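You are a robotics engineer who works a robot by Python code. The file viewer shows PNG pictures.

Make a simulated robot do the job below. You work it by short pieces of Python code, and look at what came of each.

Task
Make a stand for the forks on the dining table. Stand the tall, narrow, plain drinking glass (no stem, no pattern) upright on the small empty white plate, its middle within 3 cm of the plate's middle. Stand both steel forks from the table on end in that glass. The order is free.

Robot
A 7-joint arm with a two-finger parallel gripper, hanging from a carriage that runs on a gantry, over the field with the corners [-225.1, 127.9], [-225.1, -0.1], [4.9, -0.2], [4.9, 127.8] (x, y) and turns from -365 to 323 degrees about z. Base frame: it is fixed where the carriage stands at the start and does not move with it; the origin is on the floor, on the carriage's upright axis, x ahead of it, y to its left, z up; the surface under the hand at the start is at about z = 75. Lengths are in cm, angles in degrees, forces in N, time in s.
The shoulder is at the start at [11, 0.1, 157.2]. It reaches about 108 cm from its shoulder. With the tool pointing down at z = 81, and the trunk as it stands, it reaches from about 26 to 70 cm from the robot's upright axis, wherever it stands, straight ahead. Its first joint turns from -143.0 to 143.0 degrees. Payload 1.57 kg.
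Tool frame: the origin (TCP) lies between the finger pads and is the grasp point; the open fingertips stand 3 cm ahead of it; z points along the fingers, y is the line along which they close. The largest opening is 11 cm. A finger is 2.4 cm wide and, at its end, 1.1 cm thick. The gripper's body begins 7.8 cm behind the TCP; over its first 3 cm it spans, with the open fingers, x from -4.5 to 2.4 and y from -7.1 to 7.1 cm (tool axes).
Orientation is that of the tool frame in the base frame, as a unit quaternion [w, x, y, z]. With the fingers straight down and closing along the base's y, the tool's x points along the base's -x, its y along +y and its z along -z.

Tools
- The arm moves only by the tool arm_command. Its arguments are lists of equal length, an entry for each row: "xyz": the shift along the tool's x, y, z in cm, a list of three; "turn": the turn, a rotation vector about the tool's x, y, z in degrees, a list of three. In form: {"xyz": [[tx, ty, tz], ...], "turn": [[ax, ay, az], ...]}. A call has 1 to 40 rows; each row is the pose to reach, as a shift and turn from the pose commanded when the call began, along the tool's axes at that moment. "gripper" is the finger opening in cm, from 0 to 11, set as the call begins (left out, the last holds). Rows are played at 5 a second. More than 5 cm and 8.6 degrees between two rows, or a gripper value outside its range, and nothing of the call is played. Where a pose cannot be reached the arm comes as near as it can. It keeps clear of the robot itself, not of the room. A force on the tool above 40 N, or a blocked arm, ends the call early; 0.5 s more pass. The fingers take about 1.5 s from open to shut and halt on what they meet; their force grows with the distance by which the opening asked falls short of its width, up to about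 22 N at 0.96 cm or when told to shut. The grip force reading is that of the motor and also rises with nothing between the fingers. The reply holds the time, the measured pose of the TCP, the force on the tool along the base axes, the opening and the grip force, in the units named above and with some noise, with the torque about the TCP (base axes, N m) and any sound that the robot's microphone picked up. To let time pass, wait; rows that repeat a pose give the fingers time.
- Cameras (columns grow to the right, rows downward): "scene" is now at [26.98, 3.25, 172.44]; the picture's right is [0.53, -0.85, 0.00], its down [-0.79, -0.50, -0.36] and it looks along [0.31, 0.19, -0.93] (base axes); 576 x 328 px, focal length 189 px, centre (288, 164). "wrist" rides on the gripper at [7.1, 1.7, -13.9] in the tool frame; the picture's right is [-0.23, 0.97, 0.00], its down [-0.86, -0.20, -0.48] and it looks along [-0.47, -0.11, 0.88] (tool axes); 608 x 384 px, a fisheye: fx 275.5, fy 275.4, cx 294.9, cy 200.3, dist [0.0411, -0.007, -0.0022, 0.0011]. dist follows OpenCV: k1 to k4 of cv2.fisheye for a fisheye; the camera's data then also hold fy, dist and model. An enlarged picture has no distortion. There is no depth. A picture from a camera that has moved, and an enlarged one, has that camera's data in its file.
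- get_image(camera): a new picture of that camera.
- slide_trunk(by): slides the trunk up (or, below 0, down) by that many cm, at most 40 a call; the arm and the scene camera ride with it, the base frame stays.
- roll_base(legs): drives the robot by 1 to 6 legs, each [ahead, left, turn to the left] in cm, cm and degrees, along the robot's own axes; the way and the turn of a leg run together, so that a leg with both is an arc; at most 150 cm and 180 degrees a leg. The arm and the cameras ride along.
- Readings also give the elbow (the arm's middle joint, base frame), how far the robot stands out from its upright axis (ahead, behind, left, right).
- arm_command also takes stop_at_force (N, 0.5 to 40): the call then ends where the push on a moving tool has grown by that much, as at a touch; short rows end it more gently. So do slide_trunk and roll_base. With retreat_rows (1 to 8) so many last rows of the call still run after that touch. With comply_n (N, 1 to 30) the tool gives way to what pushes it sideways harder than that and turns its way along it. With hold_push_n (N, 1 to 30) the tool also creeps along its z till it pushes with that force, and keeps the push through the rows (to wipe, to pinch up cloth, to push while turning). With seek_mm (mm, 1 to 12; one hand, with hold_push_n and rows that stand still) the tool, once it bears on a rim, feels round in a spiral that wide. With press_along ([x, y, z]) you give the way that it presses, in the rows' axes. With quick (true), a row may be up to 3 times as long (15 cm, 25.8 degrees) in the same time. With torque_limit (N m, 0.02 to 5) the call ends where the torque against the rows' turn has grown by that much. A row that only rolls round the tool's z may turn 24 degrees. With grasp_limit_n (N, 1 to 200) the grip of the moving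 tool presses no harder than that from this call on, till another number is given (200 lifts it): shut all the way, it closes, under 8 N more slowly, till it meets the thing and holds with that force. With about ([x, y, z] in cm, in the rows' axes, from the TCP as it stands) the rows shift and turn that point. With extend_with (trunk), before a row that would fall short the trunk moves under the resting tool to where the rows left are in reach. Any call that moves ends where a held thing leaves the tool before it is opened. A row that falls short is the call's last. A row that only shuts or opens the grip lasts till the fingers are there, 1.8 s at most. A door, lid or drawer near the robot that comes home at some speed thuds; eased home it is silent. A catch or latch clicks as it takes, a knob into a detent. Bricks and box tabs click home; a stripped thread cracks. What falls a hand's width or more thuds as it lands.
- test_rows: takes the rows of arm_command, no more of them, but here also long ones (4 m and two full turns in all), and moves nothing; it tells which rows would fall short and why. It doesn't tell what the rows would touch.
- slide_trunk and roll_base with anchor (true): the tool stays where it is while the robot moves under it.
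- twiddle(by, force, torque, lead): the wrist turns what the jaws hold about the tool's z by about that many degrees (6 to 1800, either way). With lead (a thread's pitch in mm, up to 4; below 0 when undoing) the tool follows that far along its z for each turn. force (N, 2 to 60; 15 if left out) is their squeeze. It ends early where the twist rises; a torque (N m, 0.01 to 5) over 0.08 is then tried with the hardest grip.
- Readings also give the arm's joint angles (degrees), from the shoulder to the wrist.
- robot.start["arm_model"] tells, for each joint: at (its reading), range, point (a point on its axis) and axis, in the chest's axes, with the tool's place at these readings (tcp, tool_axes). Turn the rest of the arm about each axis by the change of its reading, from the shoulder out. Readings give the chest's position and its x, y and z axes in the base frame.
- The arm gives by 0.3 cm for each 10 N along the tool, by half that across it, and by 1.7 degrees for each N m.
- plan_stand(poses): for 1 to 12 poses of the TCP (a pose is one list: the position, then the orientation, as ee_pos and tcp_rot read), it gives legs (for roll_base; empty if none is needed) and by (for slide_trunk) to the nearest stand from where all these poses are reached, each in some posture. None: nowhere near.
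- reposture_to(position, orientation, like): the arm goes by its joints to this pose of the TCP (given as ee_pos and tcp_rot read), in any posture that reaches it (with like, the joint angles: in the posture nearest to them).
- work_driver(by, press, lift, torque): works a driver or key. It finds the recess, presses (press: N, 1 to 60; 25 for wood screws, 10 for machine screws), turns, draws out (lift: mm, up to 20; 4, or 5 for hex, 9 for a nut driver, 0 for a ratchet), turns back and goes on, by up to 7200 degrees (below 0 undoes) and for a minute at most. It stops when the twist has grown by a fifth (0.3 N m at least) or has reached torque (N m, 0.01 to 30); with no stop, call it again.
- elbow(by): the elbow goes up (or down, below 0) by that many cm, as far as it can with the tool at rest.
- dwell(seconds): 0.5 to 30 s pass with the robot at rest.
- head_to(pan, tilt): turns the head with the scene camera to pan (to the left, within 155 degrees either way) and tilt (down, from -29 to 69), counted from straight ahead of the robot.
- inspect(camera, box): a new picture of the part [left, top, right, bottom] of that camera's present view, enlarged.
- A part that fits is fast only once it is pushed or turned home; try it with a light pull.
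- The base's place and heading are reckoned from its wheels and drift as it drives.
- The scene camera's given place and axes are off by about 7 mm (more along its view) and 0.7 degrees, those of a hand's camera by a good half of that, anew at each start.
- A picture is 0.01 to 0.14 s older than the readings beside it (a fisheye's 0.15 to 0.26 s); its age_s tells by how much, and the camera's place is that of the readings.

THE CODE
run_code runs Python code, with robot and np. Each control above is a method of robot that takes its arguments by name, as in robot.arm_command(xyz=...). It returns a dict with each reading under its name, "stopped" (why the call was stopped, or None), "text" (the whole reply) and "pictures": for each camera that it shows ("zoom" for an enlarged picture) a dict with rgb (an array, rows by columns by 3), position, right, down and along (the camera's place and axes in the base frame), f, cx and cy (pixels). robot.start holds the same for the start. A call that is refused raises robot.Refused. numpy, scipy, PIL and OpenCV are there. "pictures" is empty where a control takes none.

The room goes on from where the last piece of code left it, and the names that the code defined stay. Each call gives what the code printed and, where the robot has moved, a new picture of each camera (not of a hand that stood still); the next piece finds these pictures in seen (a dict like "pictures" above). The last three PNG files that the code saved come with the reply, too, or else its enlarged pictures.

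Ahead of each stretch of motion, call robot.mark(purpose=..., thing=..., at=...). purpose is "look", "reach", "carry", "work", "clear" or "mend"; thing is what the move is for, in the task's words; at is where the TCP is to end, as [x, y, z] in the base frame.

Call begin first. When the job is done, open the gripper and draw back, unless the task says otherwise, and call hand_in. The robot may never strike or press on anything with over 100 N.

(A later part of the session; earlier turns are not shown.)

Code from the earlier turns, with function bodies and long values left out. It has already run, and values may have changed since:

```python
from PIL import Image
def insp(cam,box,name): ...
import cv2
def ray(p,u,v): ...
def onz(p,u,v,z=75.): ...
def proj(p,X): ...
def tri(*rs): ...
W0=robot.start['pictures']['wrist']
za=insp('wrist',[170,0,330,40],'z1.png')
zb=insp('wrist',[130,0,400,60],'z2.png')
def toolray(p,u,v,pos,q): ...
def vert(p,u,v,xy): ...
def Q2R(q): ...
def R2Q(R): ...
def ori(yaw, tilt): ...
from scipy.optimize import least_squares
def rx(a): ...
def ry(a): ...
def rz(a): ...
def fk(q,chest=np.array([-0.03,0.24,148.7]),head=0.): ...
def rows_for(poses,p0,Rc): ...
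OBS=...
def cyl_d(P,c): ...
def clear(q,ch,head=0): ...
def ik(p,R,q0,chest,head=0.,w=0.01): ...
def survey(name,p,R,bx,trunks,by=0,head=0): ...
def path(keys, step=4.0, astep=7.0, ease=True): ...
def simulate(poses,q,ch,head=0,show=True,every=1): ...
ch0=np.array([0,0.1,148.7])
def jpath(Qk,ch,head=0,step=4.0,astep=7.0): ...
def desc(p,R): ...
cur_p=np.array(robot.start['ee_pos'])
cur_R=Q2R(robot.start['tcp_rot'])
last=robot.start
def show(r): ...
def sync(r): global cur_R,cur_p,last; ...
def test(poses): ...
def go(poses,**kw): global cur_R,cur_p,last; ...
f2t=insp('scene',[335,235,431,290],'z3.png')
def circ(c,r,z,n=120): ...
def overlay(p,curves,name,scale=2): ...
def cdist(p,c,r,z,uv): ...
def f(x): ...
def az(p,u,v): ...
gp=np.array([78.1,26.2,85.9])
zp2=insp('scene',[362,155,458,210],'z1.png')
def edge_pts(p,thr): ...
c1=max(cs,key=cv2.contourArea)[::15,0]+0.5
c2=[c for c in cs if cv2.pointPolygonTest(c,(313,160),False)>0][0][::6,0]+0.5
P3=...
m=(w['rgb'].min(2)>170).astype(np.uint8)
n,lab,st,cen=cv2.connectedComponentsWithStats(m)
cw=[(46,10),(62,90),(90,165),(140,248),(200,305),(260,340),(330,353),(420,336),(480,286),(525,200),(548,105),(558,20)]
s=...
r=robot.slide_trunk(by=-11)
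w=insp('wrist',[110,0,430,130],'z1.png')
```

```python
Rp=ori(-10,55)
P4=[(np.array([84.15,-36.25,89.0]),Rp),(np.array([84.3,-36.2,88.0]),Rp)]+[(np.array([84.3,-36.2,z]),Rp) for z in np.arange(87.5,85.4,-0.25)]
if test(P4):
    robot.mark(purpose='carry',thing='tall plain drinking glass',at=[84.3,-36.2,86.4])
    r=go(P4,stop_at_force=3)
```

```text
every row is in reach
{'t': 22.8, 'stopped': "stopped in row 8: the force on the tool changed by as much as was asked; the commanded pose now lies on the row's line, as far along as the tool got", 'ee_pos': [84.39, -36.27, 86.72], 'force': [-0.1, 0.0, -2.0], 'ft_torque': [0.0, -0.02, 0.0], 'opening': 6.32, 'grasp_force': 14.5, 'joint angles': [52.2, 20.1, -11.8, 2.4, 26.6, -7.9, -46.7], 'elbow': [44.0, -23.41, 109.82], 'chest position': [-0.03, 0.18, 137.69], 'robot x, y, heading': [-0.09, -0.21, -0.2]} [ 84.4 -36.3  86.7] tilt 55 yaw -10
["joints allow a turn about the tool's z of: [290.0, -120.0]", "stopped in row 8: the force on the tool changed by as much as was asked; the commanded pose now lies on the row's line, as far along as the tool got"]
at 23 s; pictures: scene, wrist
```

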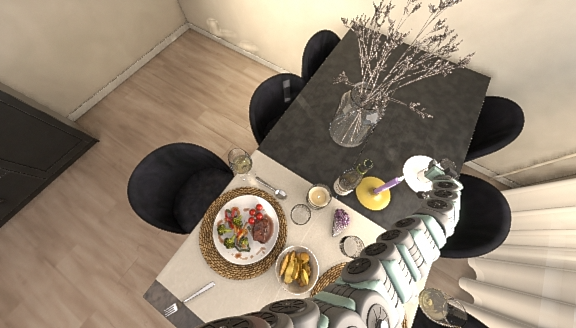

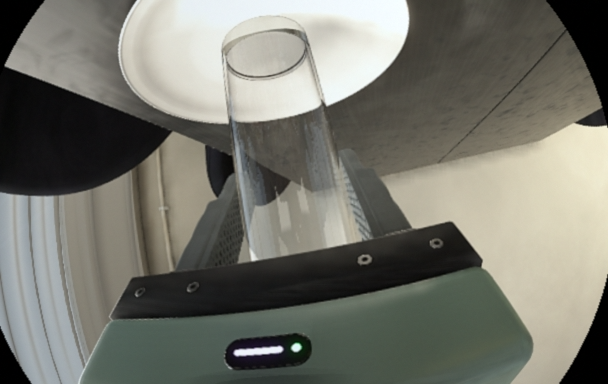

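```python
def survey2(name,p,R,bx,by,head,trunks):
    for tz in trunks:
        ch=np.array([bx,by,148.7+tz]);sh=ch[:2]+11*np.array([np.cos(np.radians(head)),np.sin(np.radians(head))])
        a=np.degrees(np.arctan2(p[1]-sh[1],p[0]-sh[0]))-head
        yaw=np.degrees(np.arctan2(-R[0,1],R[1,1]));j7=(a+head-yaw+180)%360-180
        for q0 in ([-a,30,0,-15,0,-10,j7],[-a,5,0,20,0,-30,j7]):
            q,e=ik(np.array(p,float),R,np.array(q0,float),ch,head,w=0.02)
            print(name,'tz',tz,q.round(0),'err %.1f'%e,'elbow',fk(q,ch,head)[2][8].round(0),*clear(q,ch,head))
survey2('f2 H',[41.3,-30.5,78.3],ori(90,0),0,0,0,(-11,-5,0))
survey2('f2 H up',[41.3,-30.5,95],ori(90,0),0,0,0,(-11,-5,0))
survey2('f2 T',[41.3,-39,78.3],ori(-90,0),0,0,0,(-11,))
survey2('f1 H',[-15.5,25.7,78.3],ori(153,0),0,0,0,(-11,0))
survey2('f1 H base',[-15.5,25.7,78.3],ori(153,0),-70,10,0,(-11,))
survey2('rel',[81.7,-35.8,92.2],ori(-12,85),0,0,0,(-11,-5))
survey2('rel up',[81.7,-35.8,108],ori(-12,85),0,0,0,(-11,-5))
```

```text
f2 H tz -11 [   4.   34.   36.  -17.  -26.  -11. -142.] err 3.9 elbow [ 39. -27. 123.] w2 6.4
f2 H tz -11 [  35.    4.   19.   27.   42.  -39. -112.] err 0.0 elbow [ 21. -22. 102.] t2 7.4
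f2 H tz -5 [  -0.   31.   36.  -17.   -7.   -8. -155.] err 1.1 elbow [ 39. -25. 125.] w2 7.4
f2 H tz -5 [  45.    4.    0.   26.    0.  -38. -135.] err 0.0 elbow [ 26. -15. 103.] t2 7.4
f2 H tz 0 [   4.   28.   29.  -17.   17.   -6. -168.] err 0.1 elbow [ 40. -24. 126.] t2 7.4
f2 H tz 0 [  45.    4.   -0.   22.   -0.  -34. -135.] err 0.0 elbow [ 26. -15. 107.] t2 7.4
f2 H up tz -11 [  -2.   37.   36.   -9.  -26.  -25. -146.] err 11.2 elbow [ 43. -26. 132.] w2 10.9
f2 H up tz -11 [ 39.   8.  36.  30.  89. -39. -93.] err 2.1 elbow [ 18. -29. 117.] w2 14.0
f2 H up tz -5 [   3.   37.   36.  -14.  -31.  -18. -140.] err 8.8 elbow [ 41. -28. 135.] w2 10.1
f2 H up tz -5 [ 33.   7.  34.  29.  78. -39. -97.] err 0.0 elbow [ 20. -28. 119.] w2 14.8
f2 H up tz 0 [   7.   37.   36.  -17.  -37.  -14. -135.] err 6.1 elbow [ 39. -28. 139.] w2 11.7
f2 H up tz 0 [  33.    5.   28.   28.   63.  -39. -102.] err 0.0 elbow [ 20. -26. 119.] w2 14.8
f2 T tz -11 [ 91.  35. -35. -17.  28. -10.  43.] err 0.1 elbow [ 35. -32. 125.] w2 0.1
f2 T tz -11 [ 43.   8.  11.  23.  22. -39.  48.] err 0.0 elbow [ 25. -25. 102.] w2 0.1
f1 H tz -11 [-93.  33. -36. -17.  22. -12.  -8.] err 7.8 elbow [-15.  28. 122.] table 5.4
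f1 H tz -11 [-131.    1.  -22.   31.  -50.  -39.  -48.] err 0.0 elbow [-10.   5. 102.] table 9.1
f1 H tz 0 [-81.  26. -36. -17. -28.  -8.  26.] err 1.9 elbow [-10.  28. 125.] table 7.9
f1 H tz 0 [-136.    0.    0.   26.    0.  -36.  -17.] err 0.0 elbow [  0.  10. 105.] table 9.1
f1 H base tz -11 [  21.   35.  -36.  -17.   28.  -11. -128.] err 1.9 elbow [-22.  22. 124.] table 8.3
f1 H base tz -11 [  -9.    6.  -16.   25.  -34.  -39. -151.] err 0.0 elbow [-37.  25. 102.] table 9.1
rel tz -11 [ 36.  27.  -0. -15. -26.  22.  10.] err 0.0 elbow [ 45. -25. 113.] candle 5.5
rel tz -11 [  38.   13.   -1.    9.  108.   -8. -114.] err 0.0 elbow [ 37. -19. 100.] candle 5.5
rel tz -5 [  34.   18.    1.   -3.  146.  -15. -156.] err 0.1 elbow [ 41. -21. 109.] candle 5.4
rel tz -5 [  34.   18.    1.   -2.  145.  -15. -155.] err 0.1 elbow [ 41. -21. 108.] candle 5.4
rel up tz -11 [  91.   28.  -36.   -9.  164.  -11. -172.] err 2.0 elbow [ 38. -28. 121.] candle 8.7
rel up tz -11 [ 36.  12.  -0.  19.  44. -12. -41.] err 0.0 elbow [ 38. -19. 104.] candle 7.8
rel up tz -5 [ 36.  11.  -0.  16.  60.  -9. -59.] err 0.0 elbow [ 37. -19. 108.] candle 7.8
rel up tz -5 [ 36.  11.  -1.  16.  59.  -9. -59.] err 0.0 elbow [ 37. -19. 108.] candle 7.8
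at 23 s; pictures: none, as the robot has not moved
```

```python
Image.fromarray(za['rgb'][0:160,190:600]).resize((1640,640),Image.BICUBIC).save('z1.png')
Image.fromarray(f2t['rgb'][40:240,110:380]).resize((1350,1000),Image.BICUBIC).save('z2.png')
Image.fromarray(zb['rgb'][95:220,215:450]).resize((1410,750),Image.BICUBIC).save('z3.png')
```

```text
at 23 s; pictures: z1.png, z2.png, z3.png
```

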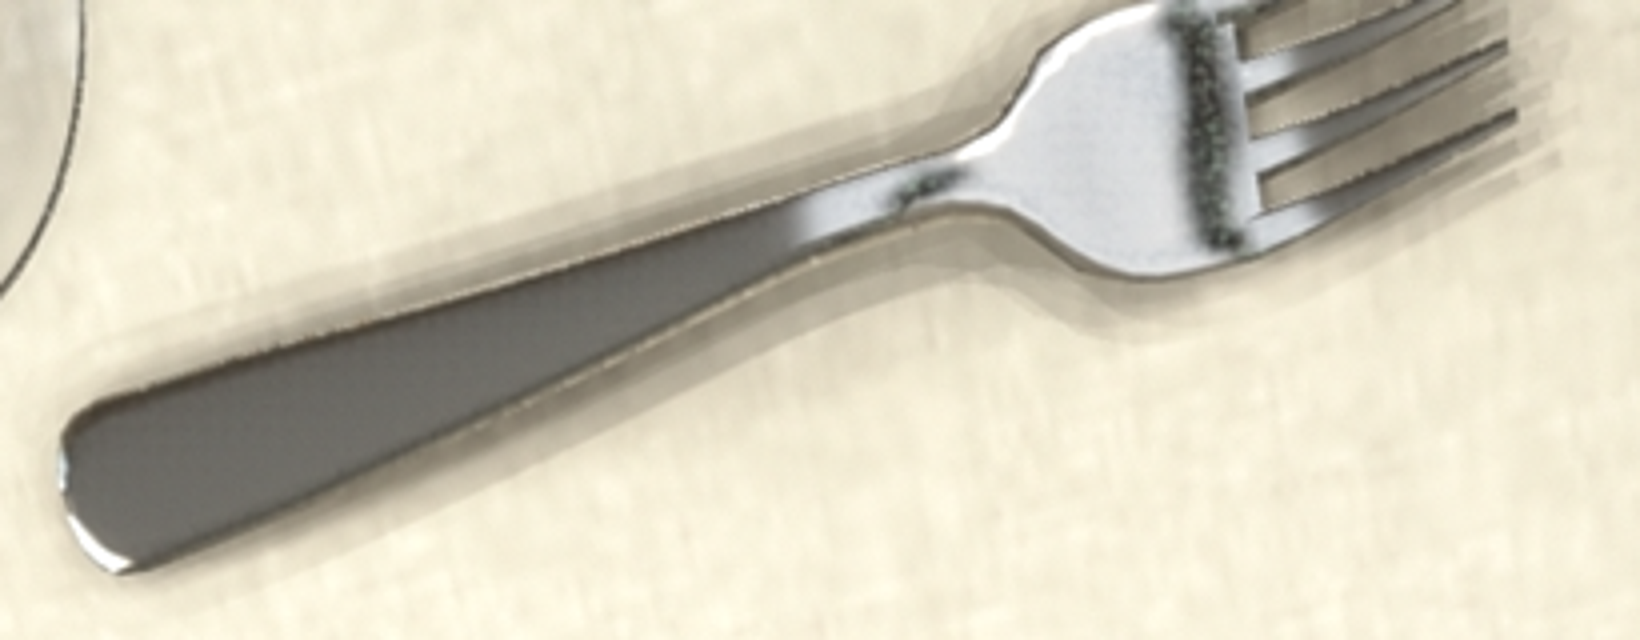

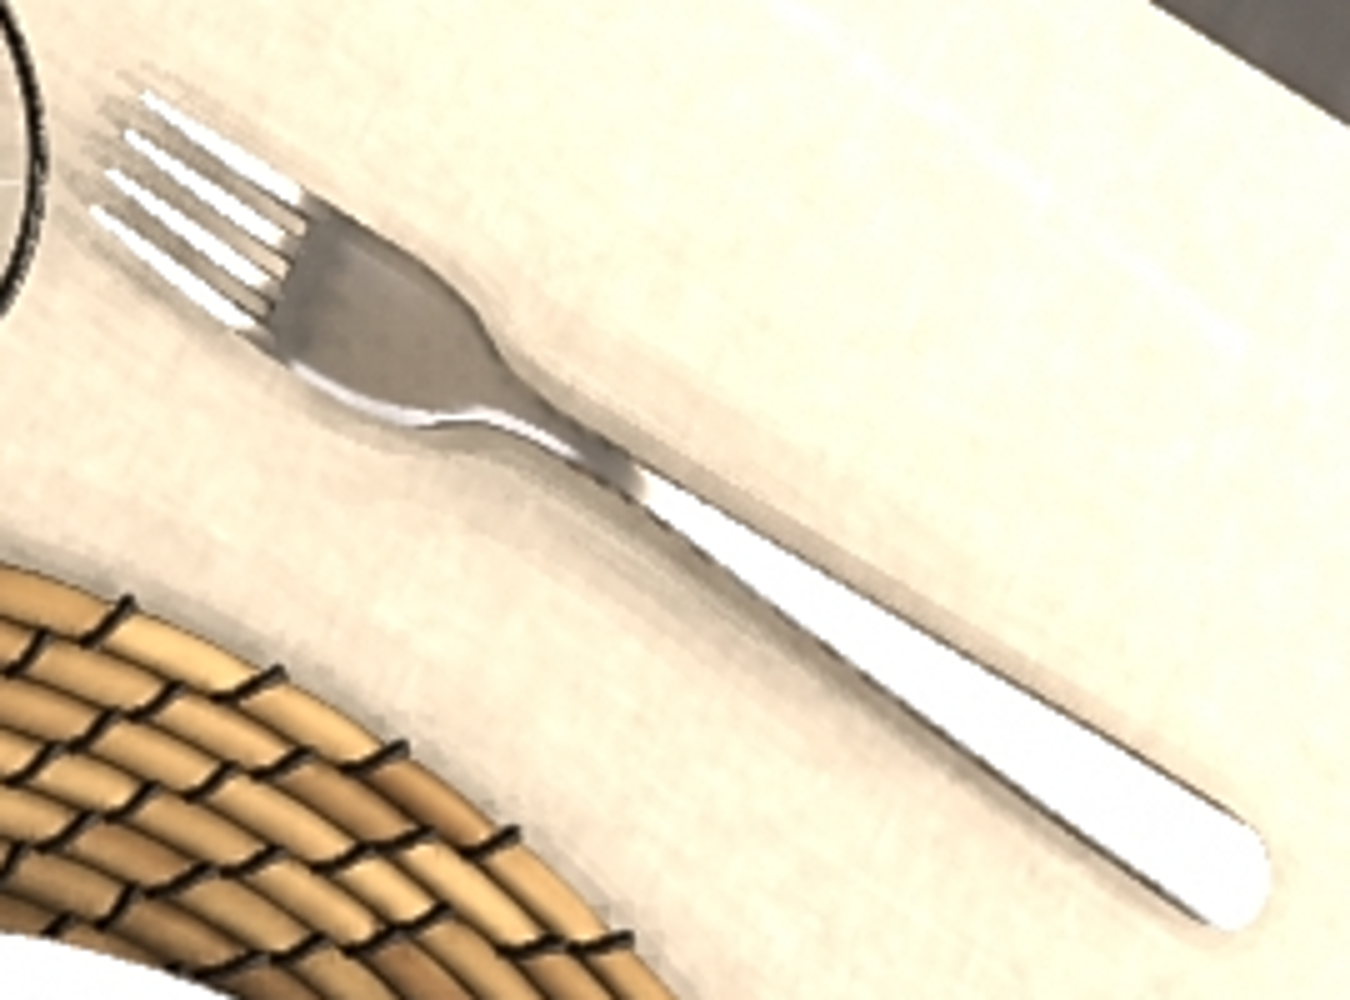

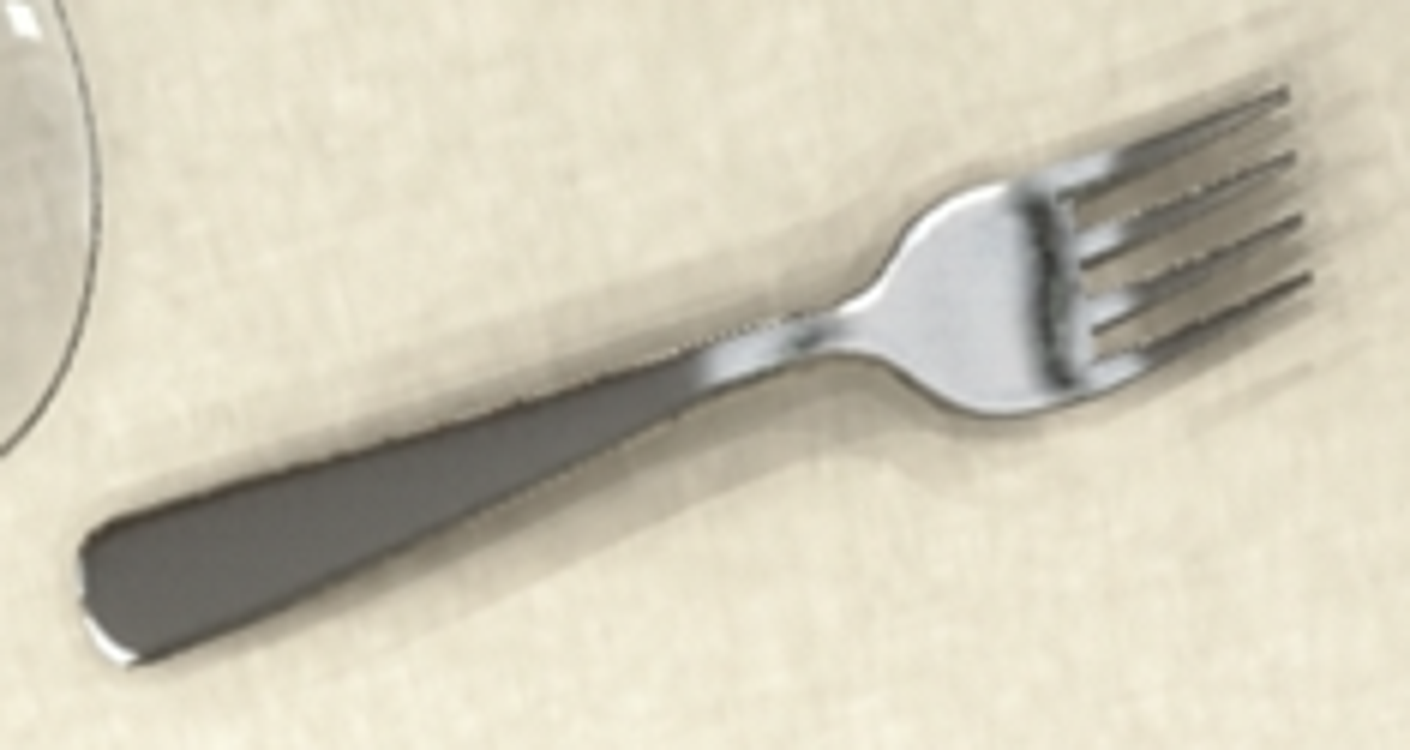

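```python
def cp(u,v): return (215+u/6,95+v/6)
A=onz(zb,*cp(105,600),75.3);B=onz(zb,*cp(1075,282),75.3)
ax=(B-A)/np.linalg.norm(B-A);nrm=np.cross(ax,[0,0,1.])
print(A,B,ax)
for uv,e in [((250,548),((235,483),(270,615))),((400,494),((385,443),(418,545))),((550,433),((540,395),(565,470))),((700,370),((692,346),(708,394))),((830,333),((826,314),(834,351))),((945,305),((925,215),(965,405))),((1010,297),((995,183),(1025,412))),((1190,243),((1170,135),(1210,340))),((1298,185),((1287,93),(1310,277)))]:
    o,d=ray(zb,*cp(*uv));t=((A-o)@nrm)/(d@nrm);X=o+d*t
    wd=abs((onz(zb,*cp(*e[0]),X[2])-onz(zb,*cp(*e[1]),X[2]))@nrm)
    print('s %.1f h %.2f w %.2f'%((X-A)@ax,X[2]-75,wd))
```

```text
[ 41.76 -45.27  75.3 ] [ 41.76 -29.78  75.3 ] [0. 1. 0.]
s 2.4 h 0.44 w 1.53
s 4.9 h 0.58 w 1.19
s 7.4 h 0.93 w 0.86
s 9.8 h 1.33 w 0.54
s 11.7 h 1.16 w 0.40
s 13.5 h 0.88 w 2.08
s 14.5 h 0.49 w 2.46
s 17.3 h 0.34 w 2.24
s 18.8 h 0.99 w 1.93
at 23 s; pictures: none, as the robot has not moved
```

```python
robot.mark(purpose='clear',thing='tall plain drinking glass',at=[84.4,-36.3,101.7])
r=go([(cur_p+[0,0,-0.05],cur_R)],gripper=10,grasp_limit_n=200)
```

```text
{'t': 23.7, 'stopped': None, 'ee_pos': [84.26, -36.3, 86.65], 'force': [1.0, 0.1, 0.5], 'ft_torque': [0.0, 0.02, 0.0], 'opening': 9.98, 'grasp_force': 0.0, 'joint angles': [52.4, 20.0, -11.8, 2.5, 26.3, -8.0, -46.7], 'elbow': [44.2, -23.61, 109.71], 'chest position': [-0.0, 0.17, 137.69], 'robot x, y, heading': [-0.09, -0.21, -0.2]} [ 84.3 -36.3  86.6] tilt 55 yaw -10
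["joints allow a turn about the tool's z of: [290.0, -120.0]"]
dev [-0.13 -0.03 -0.02] [-0.01 -0.15 -0.  ]
at 24 s; pictures: scene, wrist
```

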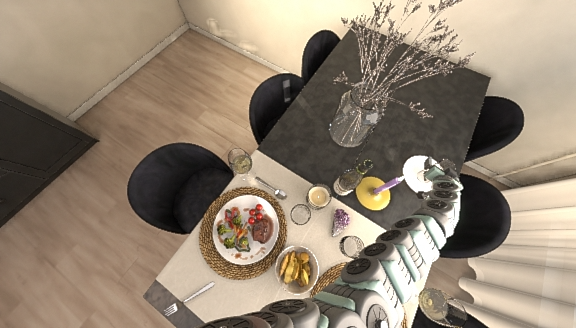

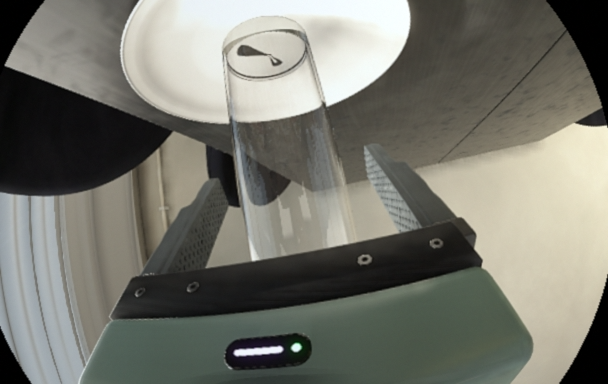

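```python
wlow=insp('wrist',[110,0,430,130],'z2.png')
robot.mark(purpose='clear',thing='tall plain drinking glass',at=[84.3,-36.3,101.7])
r=robot.slide_trunk(by=15);show(r);sync(r)
wup=insp('wrist',[150,0,390,130],'z1.png')
```

```text
z2.png (608, 608, 3) {'position': array([ 69.46, -32.04,  88.73]), 'right': array([0.3 , 0.94, 0.18]), 'down': array([ 0.07, -0.21,  0.97]), 'along': array([ 0.95, -0.28, -0.13]), 'f': 377.3, 'cx': 365.3, 'cy': 551.0, 'age_s': 0.181}
{'t': 26.4, 'stopped': None, 'ee_pos': [84.34, -36.17, 101.54], 'force': [-0.2, 0.0, 0.0], 'ft_torque': [0.01, -0.02, 0.0], 'opening': 9.98, 'grasp_force': 0.0, 'joint angles': [52.3, 19.8, -11.9, 2.9, 25.1, -8.3, -45.6], 'elbow': [44.26, -23.6, 124.33], 'chest position': [-0.03, 0.13, 152.55], 'robot x, y, heading': [-0.09, -0.21, -0.2]} [ 84.3 -36.2 101.5] tilt 55 yaw -10
z1.png (608, 608, 3) {'position': array([ 69.48, -31.97, 103.71]), 'right': array([0.3 , 0.94, 0.18]), 'down': array([ 0.07, -0.21,  0.97]), 'along': array([ 0.95, -0.28, -0.13]), 'f': 537.4, 'cx': 376.3, 'cy': 634.2, 'age_s': 0.205}
at 26 s; pictures: scene, wrist, z2.png, z1.png
```

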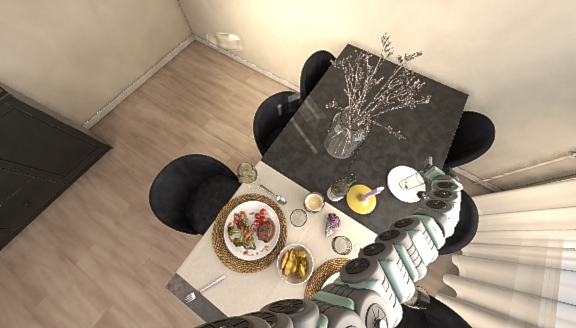

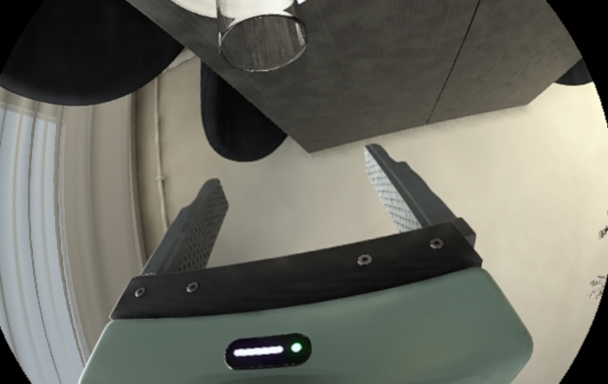

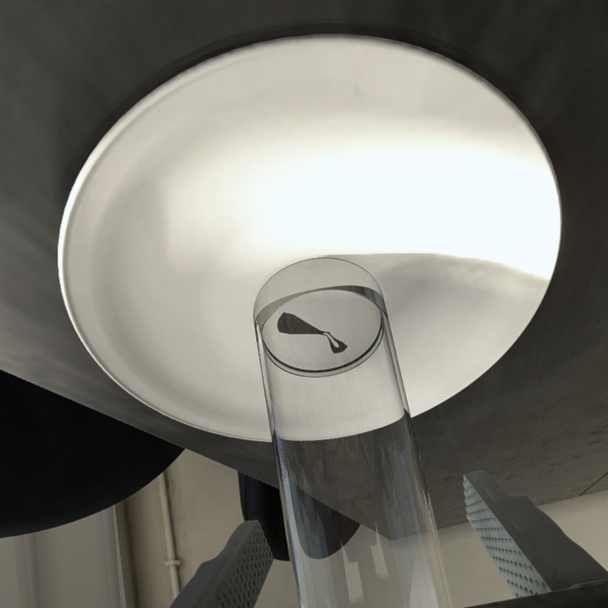

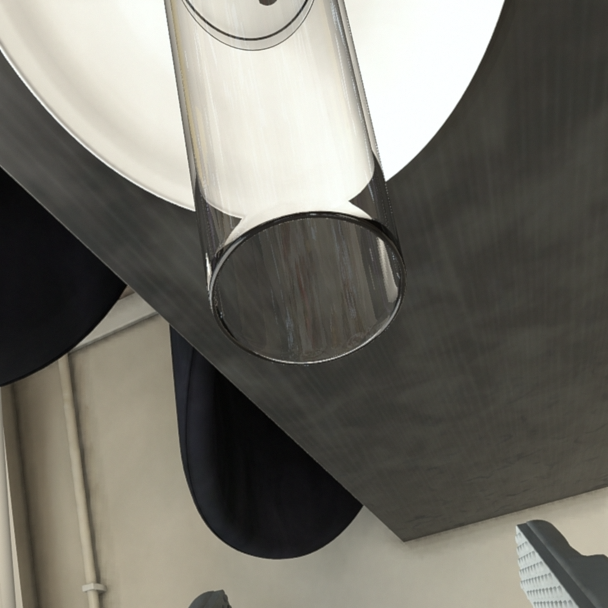

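```python
rim=[(210,297),(225,252),(262,223),(318,211),(370,222),(400,255),(405,285),(385,330),(345,357),(305,364),(255,355),(222,328)]
s=least_squares(lambda x:np.r_[cdist(wup,x[:2],x[2],x[3],rim),(x[2]-3.19)*100],[84.4,-36.2,3.17,90.7],diff_step=1e-3);print('rim',s.x,s.fun);GR=s.x
pl=[(58,260),(75,185),(130,110),(220,52),(335,34),(440,57),(520,120),(561,210),(545,295),(490,368),(430,410),(250,439),(180,421),(110,378),(70,320)]
s=least_squares(lambda x:np.r_[cdist(wlow,x[:2],x[2],x[3],pl),cdist(wup,x[:2],x[2],x[3],[(0,50),(50,120),(110,172),(180,207),(400,168),(460,100),(503,10)])],[84.5,-36.2,9.8,77.3],diff_step=1e-3);print('plate',s.x,np.abs(s.fun).max())
bs=[(254,305),(270,276),(300,260),(325,257),(355,265),(378,286)]
s=least_squares(lambda x:np.r_[cdist(wlow,x[:2],2.9,x[2],bs)],[84.4,-36.2,76],diff_step=1e-3);print('base',s.x,s.fun)
def hand_pts(p,R,op):
    h=op/2
    L=[(0,s*(h+.6),z,1.3) for s in(-1,1) for z in (2,0,-2,-4,-6,-8)]+[(0,y,z,2.6) for y in(-3.2,0,3.2) for z in(-10.3,-13,-15)]+[(-2.8,0,z,2.2) for z in(-9.5,-12)]+[(7.1,1.7,-13.9,3),(4,1,-16,2.5)]
    L=np.array(L);return p+L[:,:3]@R.T,L[:,3]
OBS['glass']=(84.4,-36.2,3.3,91)
def hclear(p,R,op):
    P,rad=hand_pts(p,R,op);o={n:(cyl_d(P,c)-rad).min() for n,c in OBS.items() if n!='table'}
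    n=min(o,key=o.get);return n,round(float(o[n]),1)
ch=np.array([0,0.15,152.6]);qn=np.array(last['joint angles'])
P5,V=path([[84.3,-36.2,101.5,-10,55],[72,-37,101.5,2,42],[56,-34.5,97,42,20],[45,-31,90.5,78,4],[41.6,-30.2,86,90,0]],step=3.8,astep=7.5)
q=simulate(P5,qn,ch,every=3);print([hclear(p,R,5) for p,R in P5[::2]],len(P5))
test(P5+[(np.array([41.6,-30.2,78.3]),ori(90,0))])
```

```text
rim [ 84.95 -36.52   3.19  90.34] [0.4  0.35 0.41 1.11 0.79 0.77 0.95 1.18 2.3  1.03 0.56 0.64 0.38]
plate [ 85.42 -36.59  10.03  76.77] 4.53386018554075
base [ 84.54 -36.52  75.66] [0.37 0.44 0.24 0.34 0.87 0.58]
0 [ 83.  -36.3 101.5] [ 35.  17.  -1.   8.  33. -12. -44.] err 0.0 elb [ 43. -22. 122.] candle 11.2
3 [ 73.2 -37.  101.5] [ 42.  14.   0.  15.  30. -23. -45.] err 0.0 elb [ 37. -24. 120.] candle 14.6
6 [ 64.3 -36.3 100.3] [ 48.  13.   0.  17.  29. -32. -60.] err 0.0 elb [ 34. -26. 121.] candle 18.2
9 [ 57.7 -34.9  97.7] [ 50.  13.   0.  18.  24. -36. -78.] err 0.0 elb [ 33. -26. 120.] w2 16.5
12 [ 51.4 -33.1  94.9] [ 43.  11.   5.  21.  24. -39. -94.] err 0.0 elb [ 31. -24. 119.] w2 14.1
15 [ 45.6 -31.2  91. ] [  38.    7.    9.   24.   23.  -39. -110.] err 0.0 elb [ 27. -21. 116.] w2 11.8
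18 [ 41.6 -30.2  86. ] [  45.    4.    0.   25.    0.  -37. -135.] err 0.0 elb [ 26. -15. 112.] w2 9.6
[('glass', 8.0), ('glass', 8.4), ('candle', 11.9), ('candle', 10.5), ('candle', 10.9), ('w2', 10.1), ('w2', 8.8), ('w2', 7.4), ('w2', 5.4), ('w2', 4.1)] 19
every row is in reach
at 26 s; pictures: scene, wrist
```

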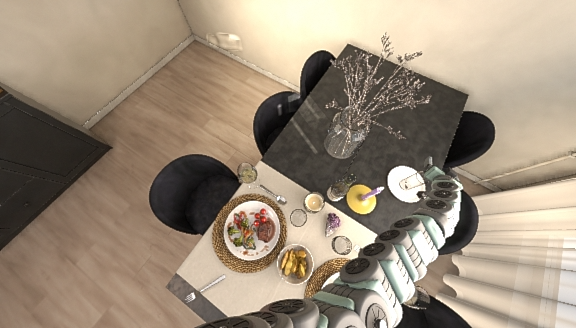

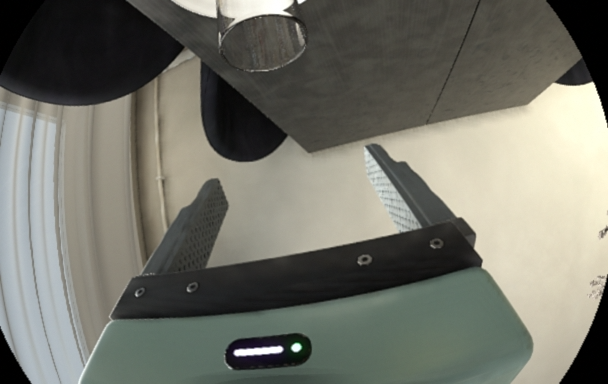

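```python
robot.mark(purpose='reach',thing='steel fork (by the wine glass)',at=[41.6,-30.2,78.3])
r=go(P5,gripper=4.6)
print(clear(np.array(r['joint angles']),ch))
fa=insp('wrist',[180,20,400,240],'z1.png')
```

```text
{'t': 30.7, 'stopped': None, 'ee_pos': [41.76, -30.21, 85.85], 'force': [0.9, -1.0, 0.6], 'ft_torque': [-0.05, -0.04, 0.01], 'opening': 4.55, 'grasp_force': 0.1, 'joint angles': [27.6, 3.4, 18.1, 23.2, 36.8, -34.0, -115.8], 'elbow': [21.73, -20.85, 114.35], 'chest position': [0.03, 0.04, 152.77], 'robot x, y, heading': [-0.09, -0.21, -0.2]} [ 41.8 -30.2  85.8] tilt 0 yaw 90
["joints allow a turn about the tool's z of: [330.0, -60.0]"]
dev [ 0.16 -0.01 -0.15] [ 0.   -0.49  0.  ]
('w2', np.float64(9.7))
z1.png (608, 608, 3) {'position': array([ 40.06, -37.35,  99.68]), 'right': array([-0.97,  0.23, -0.01]), 'down': array([0.2 , 0.86, 0.48]), 'along': array([ 0.12,  0.47, -0.88]), 'f': 625.0, 'cx': 319.0, 'cy': 506.6, 'age_s': 0.185}
at 31 s; pictures: scene, wrist, z1.png
```

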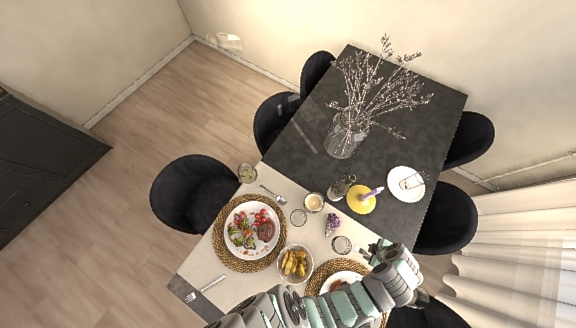

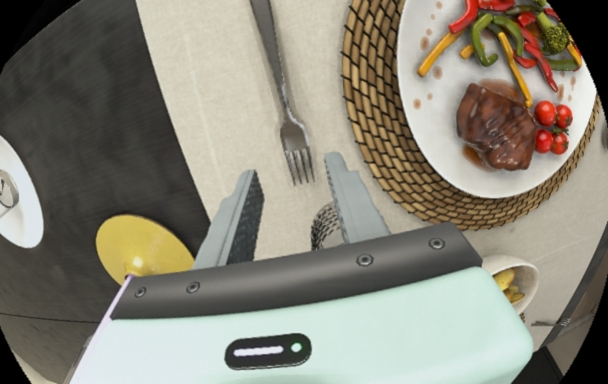

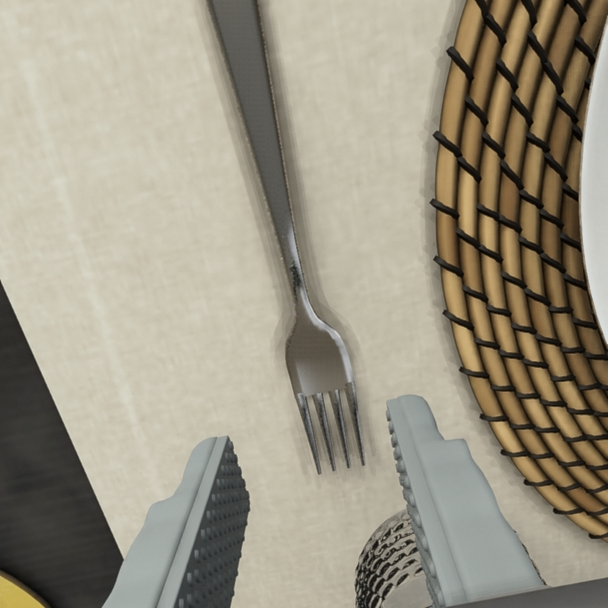

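```python
fb=insp('wrist',[210,0,330,40],'z2.png')
fc=insp('wrist',[255,100,335,195],'z1.png')
zs=insp('scene',[360,155,456,210],'z3.png')
for n,uv,z in [('tipL',(319,473),76.0),('tipR',(364,465),76.0),('rootL',(295,394),75.3),('rootR',(355,383),75.3),('neck',(298,285),76.2),('handle',(233,0),75.6)]:
    print(n,onz(fa,*uv,z))
print('root tri',tri(ray(fa,326,388),ray(zb,*cp(1085,280))),'tip tri',tri(ray(fa,341.5,469),ray(zb,*cp(1298,185))))
```

```text
z2.png (608, 608, 3) {'position': array([ 40.06, -37.35,  99.68]), 'right': array([-0.97,  0.23, -0.01]), 'down': array([0.2 , 0.86, 0.48]), 'along': array([ 0.12,  0.47, -0.88]), 'f': 1139.9, 'cx': 433.8, 'cy': 1186.1, 'age_s': 0.185}
z1.png (608, 608, 3) {'position': array([ 40.06, -37.35,  99.68]), 'right': array([-0.97,  0.23, -0.01]), 'down': array([0.2 , 0.86, 0.48]), 'along': array([ 0.12,  0.47, -0.88]), 'f': 1677.0, 'cx': 303.0, 'cy': 639.8, 'age_s': 0.185}
z3.png (328, 576, 3) {'position': array([ 26.99,   3.25, 176.49]), 'right': array([ 0.53, -0.85,  0.  ]), 'down': array([-0.79, -0.5 , -0.36]), 'along': array([ 0.31,  0.19, -0.93]), 'f': 1129.6, 'cx': -427.6, 'cy': 53.7, 'age_s': 0.134}
tipL [ 42.88 -26.36  76.  ]
tipR [ 40.96 -26.3   76.  ]
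rootL [ 43.1 -29.7  75.3]
rootR [ 40.64 -29.6   75.3 ]
neck [ 41.88 -33.89  76.2 ]
handle [ 41.83 -42.29  75.6 ]
root tri (array([ 41.8 , -29.65,  75.35]), [0.02, 0.02]) tip tri (array([ 41.89, -26.5 ,  76.36]), [0.0, 0.0])
at 31 s; pictures: z2.png, z1.png, z3.png
```

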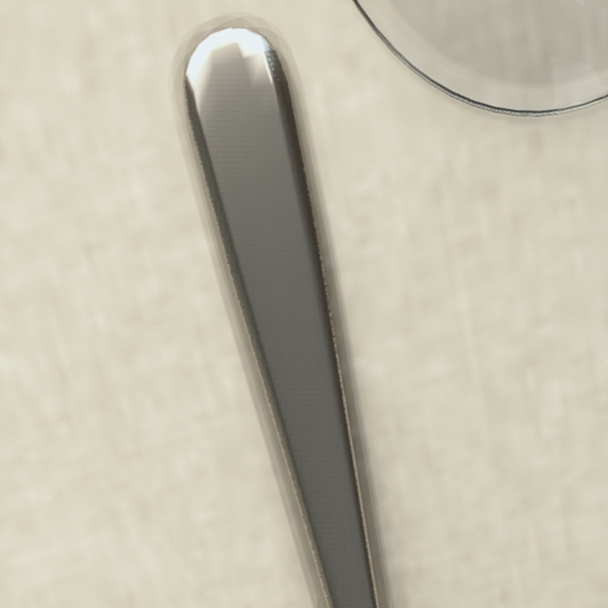

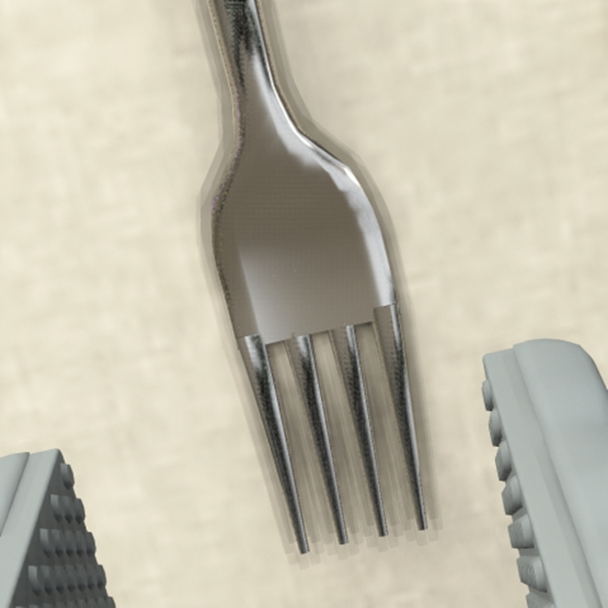

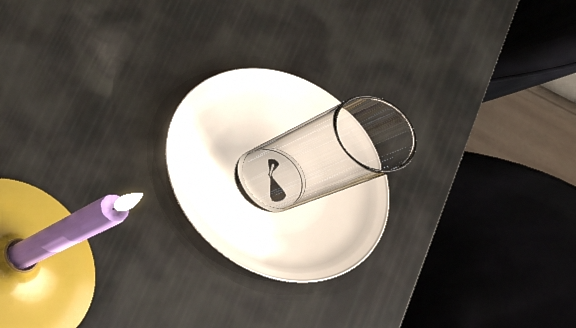

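```python
print('handle end',onz(fb,230,28,75.3))
Rf=ori(89.8,0);fx,fy=41.68,-30.05
robot.mark(purpose='reach',thing='steel fork (by the wine glass)',at=[fx,fy,78.1])
P6=[(np.array([fx,fy,z]),Rf) for z in (85,83,81,79.8,79.3)]
r=go(P6)
fd=insp('wrist',[230,110,360,220],'z1.png')
pe=np.array(r['ee_pos']);Re=Q2R(r['tcp_rot'])
mk=[np.array([[43.1,-29.7,75.3],[40.64,-29.6,75.3],[42.88,-26.36,76],[40.96,-26.3,76]])]
overlay(fd,mk,'z1.png')
```

```text
handle end [ 41.72 -45.3   75.3 ]
{'t': 32.2, 'stopped': None, 'ee_pos': [41.68, -30.17, 79.23], 'force': [-0.2, -0.1, 0.0], 'ft_torque': [-0.04, 0.01, 0.0], 'opening': 4.55, 'grasp_force': 0.0, 'joint angles': [21.1, 3.8, 17.1, 18.5, 33.7, -29.3, -119.8], 'elbow': [23.16, -19.95, 112.02], 'chest position': [0.02, 0.05, 152.77], 'robot x, y, heading': [-0.09, -0.21, -0.2]} [ 41.7 -30.2  79.2] tilt 0 yaw 90
["joints allow a turn about the tool's z of: [320.0, -50.0]"]
dev [ 0.   -0.12 -0.07] [ 0.08 -0.41  0.04]
z1.png (608, 608, 3) {'position': array([ 40.09, -37.24,  92.95]), 'right': array([-0.97,  0.23, -0.01]), 'down': array([0.2 , 0.85, 0.48]), 'along': array([ 0.12,  0.47, -0.88]), 'f': 1226.6, 'cx': 303.6, 'cy': 470.4, 'age_s': 0.202}
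at 32 s; pictures: scene, wrist, z1.png
```

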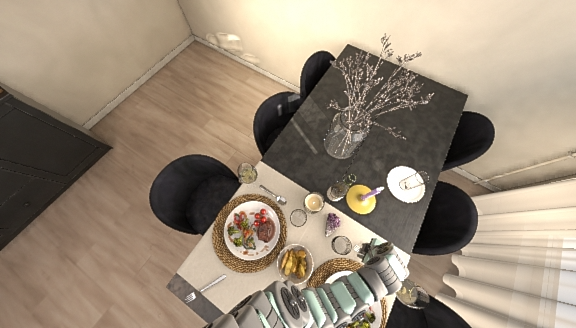

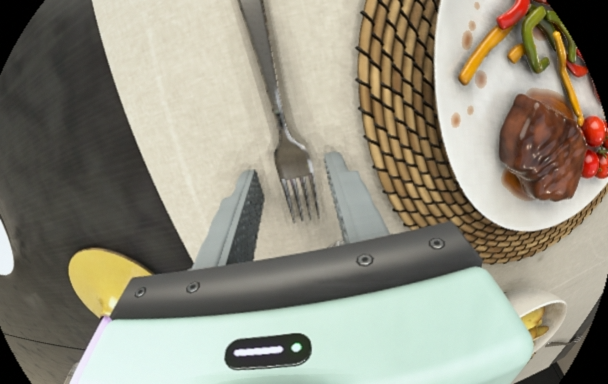

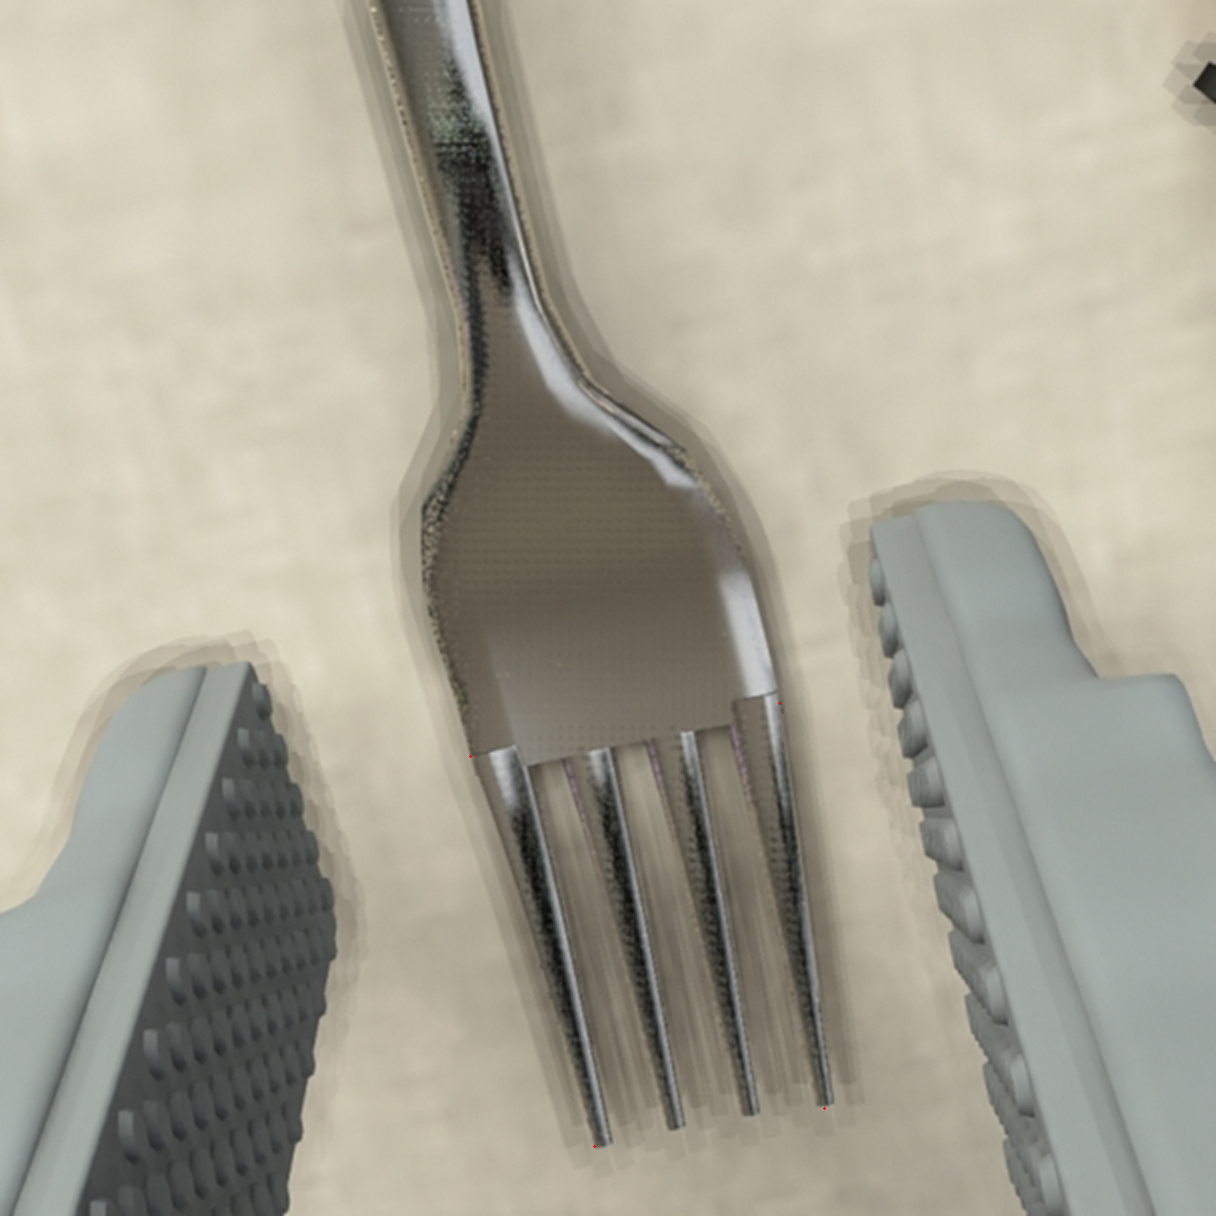

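```python
P7=[(np.array([fx+0.03,fy+0.05,z]),Rf) for z in (78.9,78.6,78.45,78.3,78.15,78.0,77.85,77.7,77.55)]
r=go(P7,stop_at_force=2.5)
```

```text
{'t': 33.9, 'stopped': "stopped in row 6: the force on the tool changed by as much as was asked; the commanded pose now lies on the row's line, as far along as the tool got", 'ee_pos': [41.67, -30.11, 78.2], 'force': [-0.3, 0.3, -0.2], 'ft_torque': [0.01, -0.03, 0.01], 'opening': 4.55, 'grasp_force': 0.0, 'joint angles': [20.2, 3.9, 16.8, 17.7, 33.1, -28.4, -120.6], 'elbow': [23.71, -19.63, 111.51], 'chest position': [0.02, 0.05, 152.77], 'robot x, y, heading': [-0.09, -0.21, -0.2]} [ 41.7 -30.1  78.2] tilt 0 yaw 90
["joints allow a turn about the tool's z of: [320.0, -50.0]", "stopped in row 6: the force on the tool changed by as much as was asked; the commanded pose now lies on the row's line, as far along as the tool got"]
at 34 s; pictures: scene, wrist
```

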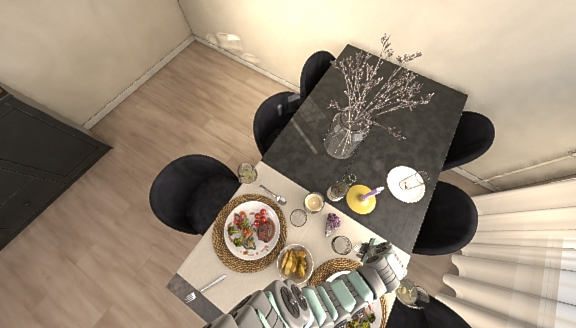

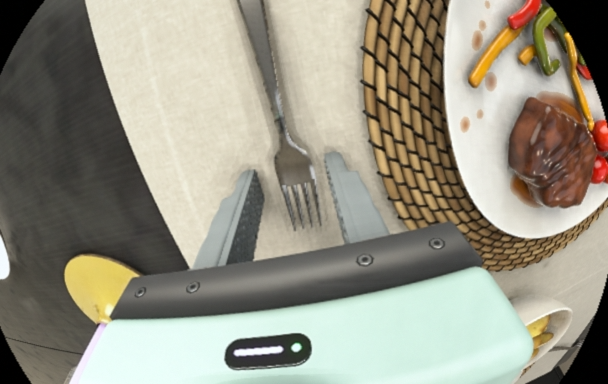

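```python
r=go([(cur_p,cur_R)],gripper=0,grasp_limit_n=21)
fd=insp('wrist',[230,110,360,220],'z1.png')
```

```text
{'t': 35.0, 'stopped': None, 'ee_pos': [41.57, -29.97, 78.22], 'force': [0.3, 0.2, -0.2], 'ft_torque': [0.04, -0.01, -0.02], 'opening': 2.44, 'grasp_force': 22.0, 'joint angles': [20.2, 3.9, 16.8, 17.8, 33.1, -28.5, -120.3], 'elbow': [23.27, -19.22, 111.24], 'chest position': [0.02, 0.05, 152.77], 'robot x, y, heading': [-0.09, -0.21, -0.2]} [ 41.6 -30.   78.2] tilt 0 yaw 90
['mean force: [-0.14, -0.07, -0.06]', "joints allow a turn about the tool's z of: [320.0, -50.0]"]
dev [-0.1   0.14  0.02] [0. 0. 0.]
z1.png (608, 608, 3) {'position': array([ 39.82, -37.14,  91.98]), 'right': array([-0.97,  0.23, -0.01]), 'down': array([0.2 , 0.85, 0.48]), 'along': array([ 0.12,  0.47, -0.88]), 'f': 1226.6, 'cx': 303.6, 'cy': 470.4, 'age_s': 0.206}
at 35 s; pictures: scene, wrist, z1.png
```

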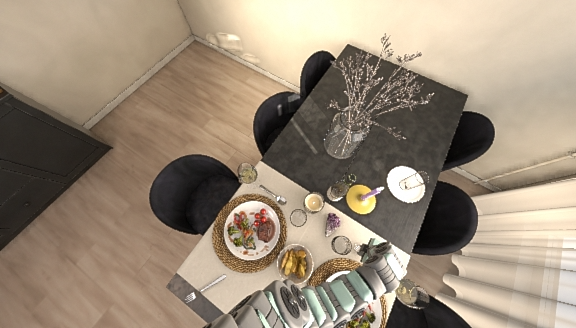

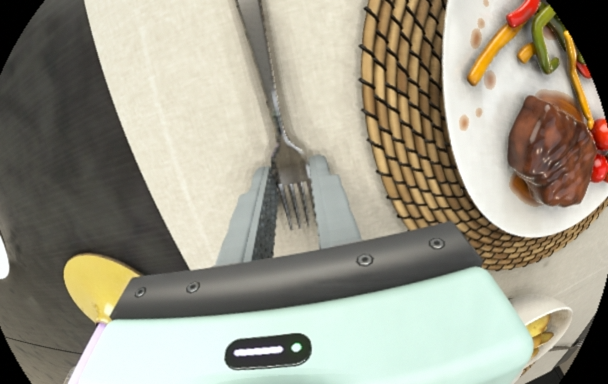

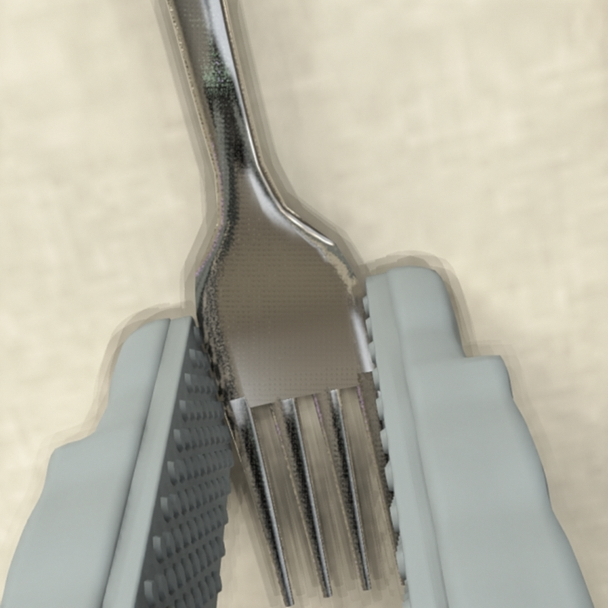

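```python
FK=np.array([[15.3-s_,0,3.05-h_] for s_,h_ in [(0,.25),(3,.45),(6,.7),(9,1.2),(11.7,1.2),(13.5,.8),(15.3,.3),(17.3,.5),(18.9,1.2)]])
def fclear(p,R):
    P=p+FK@R.T;o={n:(cyl_d(P,c)-1.0).min() for n,c in OBS.items() if n!='table'}
    n=min(o,key=o.get);return n,round(float(o[n]),1),'end',P[0].round(1)
GC=np.array([84.7,-36.35]);YW=-12;hh=np.array([np.cos(np.radians(YW)),np.sin(np.radians(YW))])
hov=np.r_[GC-0.9*hh,107.6]
P8a,V=path([[*cur_p,89.8,0],[42.0,-30,80.5,89.8,0],[44.5,-30.2,85,89,0]],step=2.2)
P8b,V=path([[44.5,-30.2,85,89,0],[52,-31.5,92,78,13],[63,-34,100,46,42],[75,-35.8,106.5,8,70],[*hov,YW,82]],step=3.6,astep=7)
qn=np.array(last['joint angles'])
for p,R in (P8a+P8b)[::2]: print(desc(p,R),hclear(p,R,2.5),*fclear(p,R))
q=simulate(P8a+P8b,qn,ch,every=3)
test(P8a+P8b)
```

```text
code14:12: RuntimeWarning: invalid value encountered in arccos
  z=R[:,2];return '%s tilt %.0f yaw %.0f'%(p.round(1),np.degrees(np.arccos(-z[2])),np.degrees(np.arctan2(-R[0,1],R[1,1])))
[ 41.7 -30.1  78.8] tilt nan yaw 90 ('t2', 3.4) w2 0.8 end [ 41.7 -45.4  76. ]
[ 42.4 -30.   81.9] tilt 0 yaw 90 ('w2', 4.0) w2 1.5 end [ 42.4 -45.3  79.1]
[ 44.1 -30.1  84.5] tilt 0 yaw 89 ('w2', 4.8) w2 2.9 end [ 43.9 -45.4  81.7]
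[ 45.3 -30.3  85.8] tilt 1 yaw 88 ('w2', 5.3) w2 3.8 end [ 44.8 -45.6  82.7]
[ 49.6 -31.1  89.9] tilt 8 yaw 82 ('w2', 7.5) w2 6.6 end [ 47.6 -45.6  84.9]
[ 54.2 -32.   93.7] tilt 18 yaw 73 ('w2', 9.8) w2 9.2 end [ 50.2 -45.1  86.4]
[ 57.6 -32.8  96.3] tilt 27 yaw 64 ('w2', 10.7) candle 8.3 end [ 52.1 -43.8  86.9]
[ 60.6 -33.5  98.5] tilt 36 yaw 54 ('candle', 9.9) candle 8.2 end [ 54.2 -42.2  87.3]
[ 63.9 -34.2 100.6] tilt 44 yaw 43 ('candle', 9.3) candle 9.4 end [ 57.3 -40.3  87.9]
[ 67.1 -34.8 102.7] tilt 52 yaw 33 ('candle', 10.1) candle 11.8 end [ 61.1 -38.6  88.9]
[ 70.2 -35.3 104.7] tilt 60 yaw 22 ('candle', 12.0) glass 13.0 end [ 65.5 -37.2  90. ]
[ 73.8 -35.7 106.2] tilt 68 yaw 11 ('candle', 12.9) glass 8.9 end [ 70.7 -36.3  91. ]
[ 78.2 -36.  107.1] tilt 75 yaw 0 ('candle', 10.3) glass 3.2 end [ 77.  -36.   91.6]
[ 82.9 -36.1 107.6] tilt 81 yaw -10 ('candle', 8.3) glass 0.0 end [ 83.2 -36.2  92. ]
0 [ 41.7 -30.1  78.8] [  42.    5.    2.   20.    3.  -31. -133.] err 0.0 elb [ 26. -15. 110.] t2 7.7
3 [ 43.3 -30.1  83.4] [  43.    5.   -0.   22.   -0.  -35. -133.] err 0.0 elb [ 27. -15. 111.] w2 9.5
6 [ 45.3 -30.3  85.8] [  42.    6.   -0.   22.    1.  -36. -130.] err 0.0 elb [ 29. -16. 113.] w2 10.5
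9 [ 52.1 -31.5  92.1] [  45.   12.   -0.   18.   12.  -38. -118.] err 0.0 elb [ 34. -23. 118.] w2 13.8
12 [ 57.6 -32.8  96.3] [  50.   16.   -0.   12.   26.  -36. -107.] err 0.0 elb [ 36. -29. 123.] w2 15.8
15 [ 62.2 -33.9  99.5] [ 53.  18.  -0.   9.  40. -33. -98.] err 0.0 elb [ 35. -32. 124.] w2 16.5
18 [ 67.1 -34.8 102.7] [ 55.  17.  -0.  10.  52. -29. -88.] err 0.0 elb [ 33. -31. 122.] w2 17.4
21 [ 72.  -35.5 105.5] [ 52.  14.  -0.  13.  62. -24. -78.] err 0.0 elb [ 33. -28. 118.] w2 16.7
24 [ 78.2 -36.  107.1] [ 44.  13.  -0.  12.  72. -15. -79.] err 0.0 elb [ 35. -23. 116.] candle 12.3
27 [ 83.8 -36.2 107.6] [  35.   14.   -0.    8.  103.   -8. -108.] err 0.0 elb [ 40. -20. 117.] candle 8.3
every row is in reach
at 35 s; pictures: scene, wrist
```

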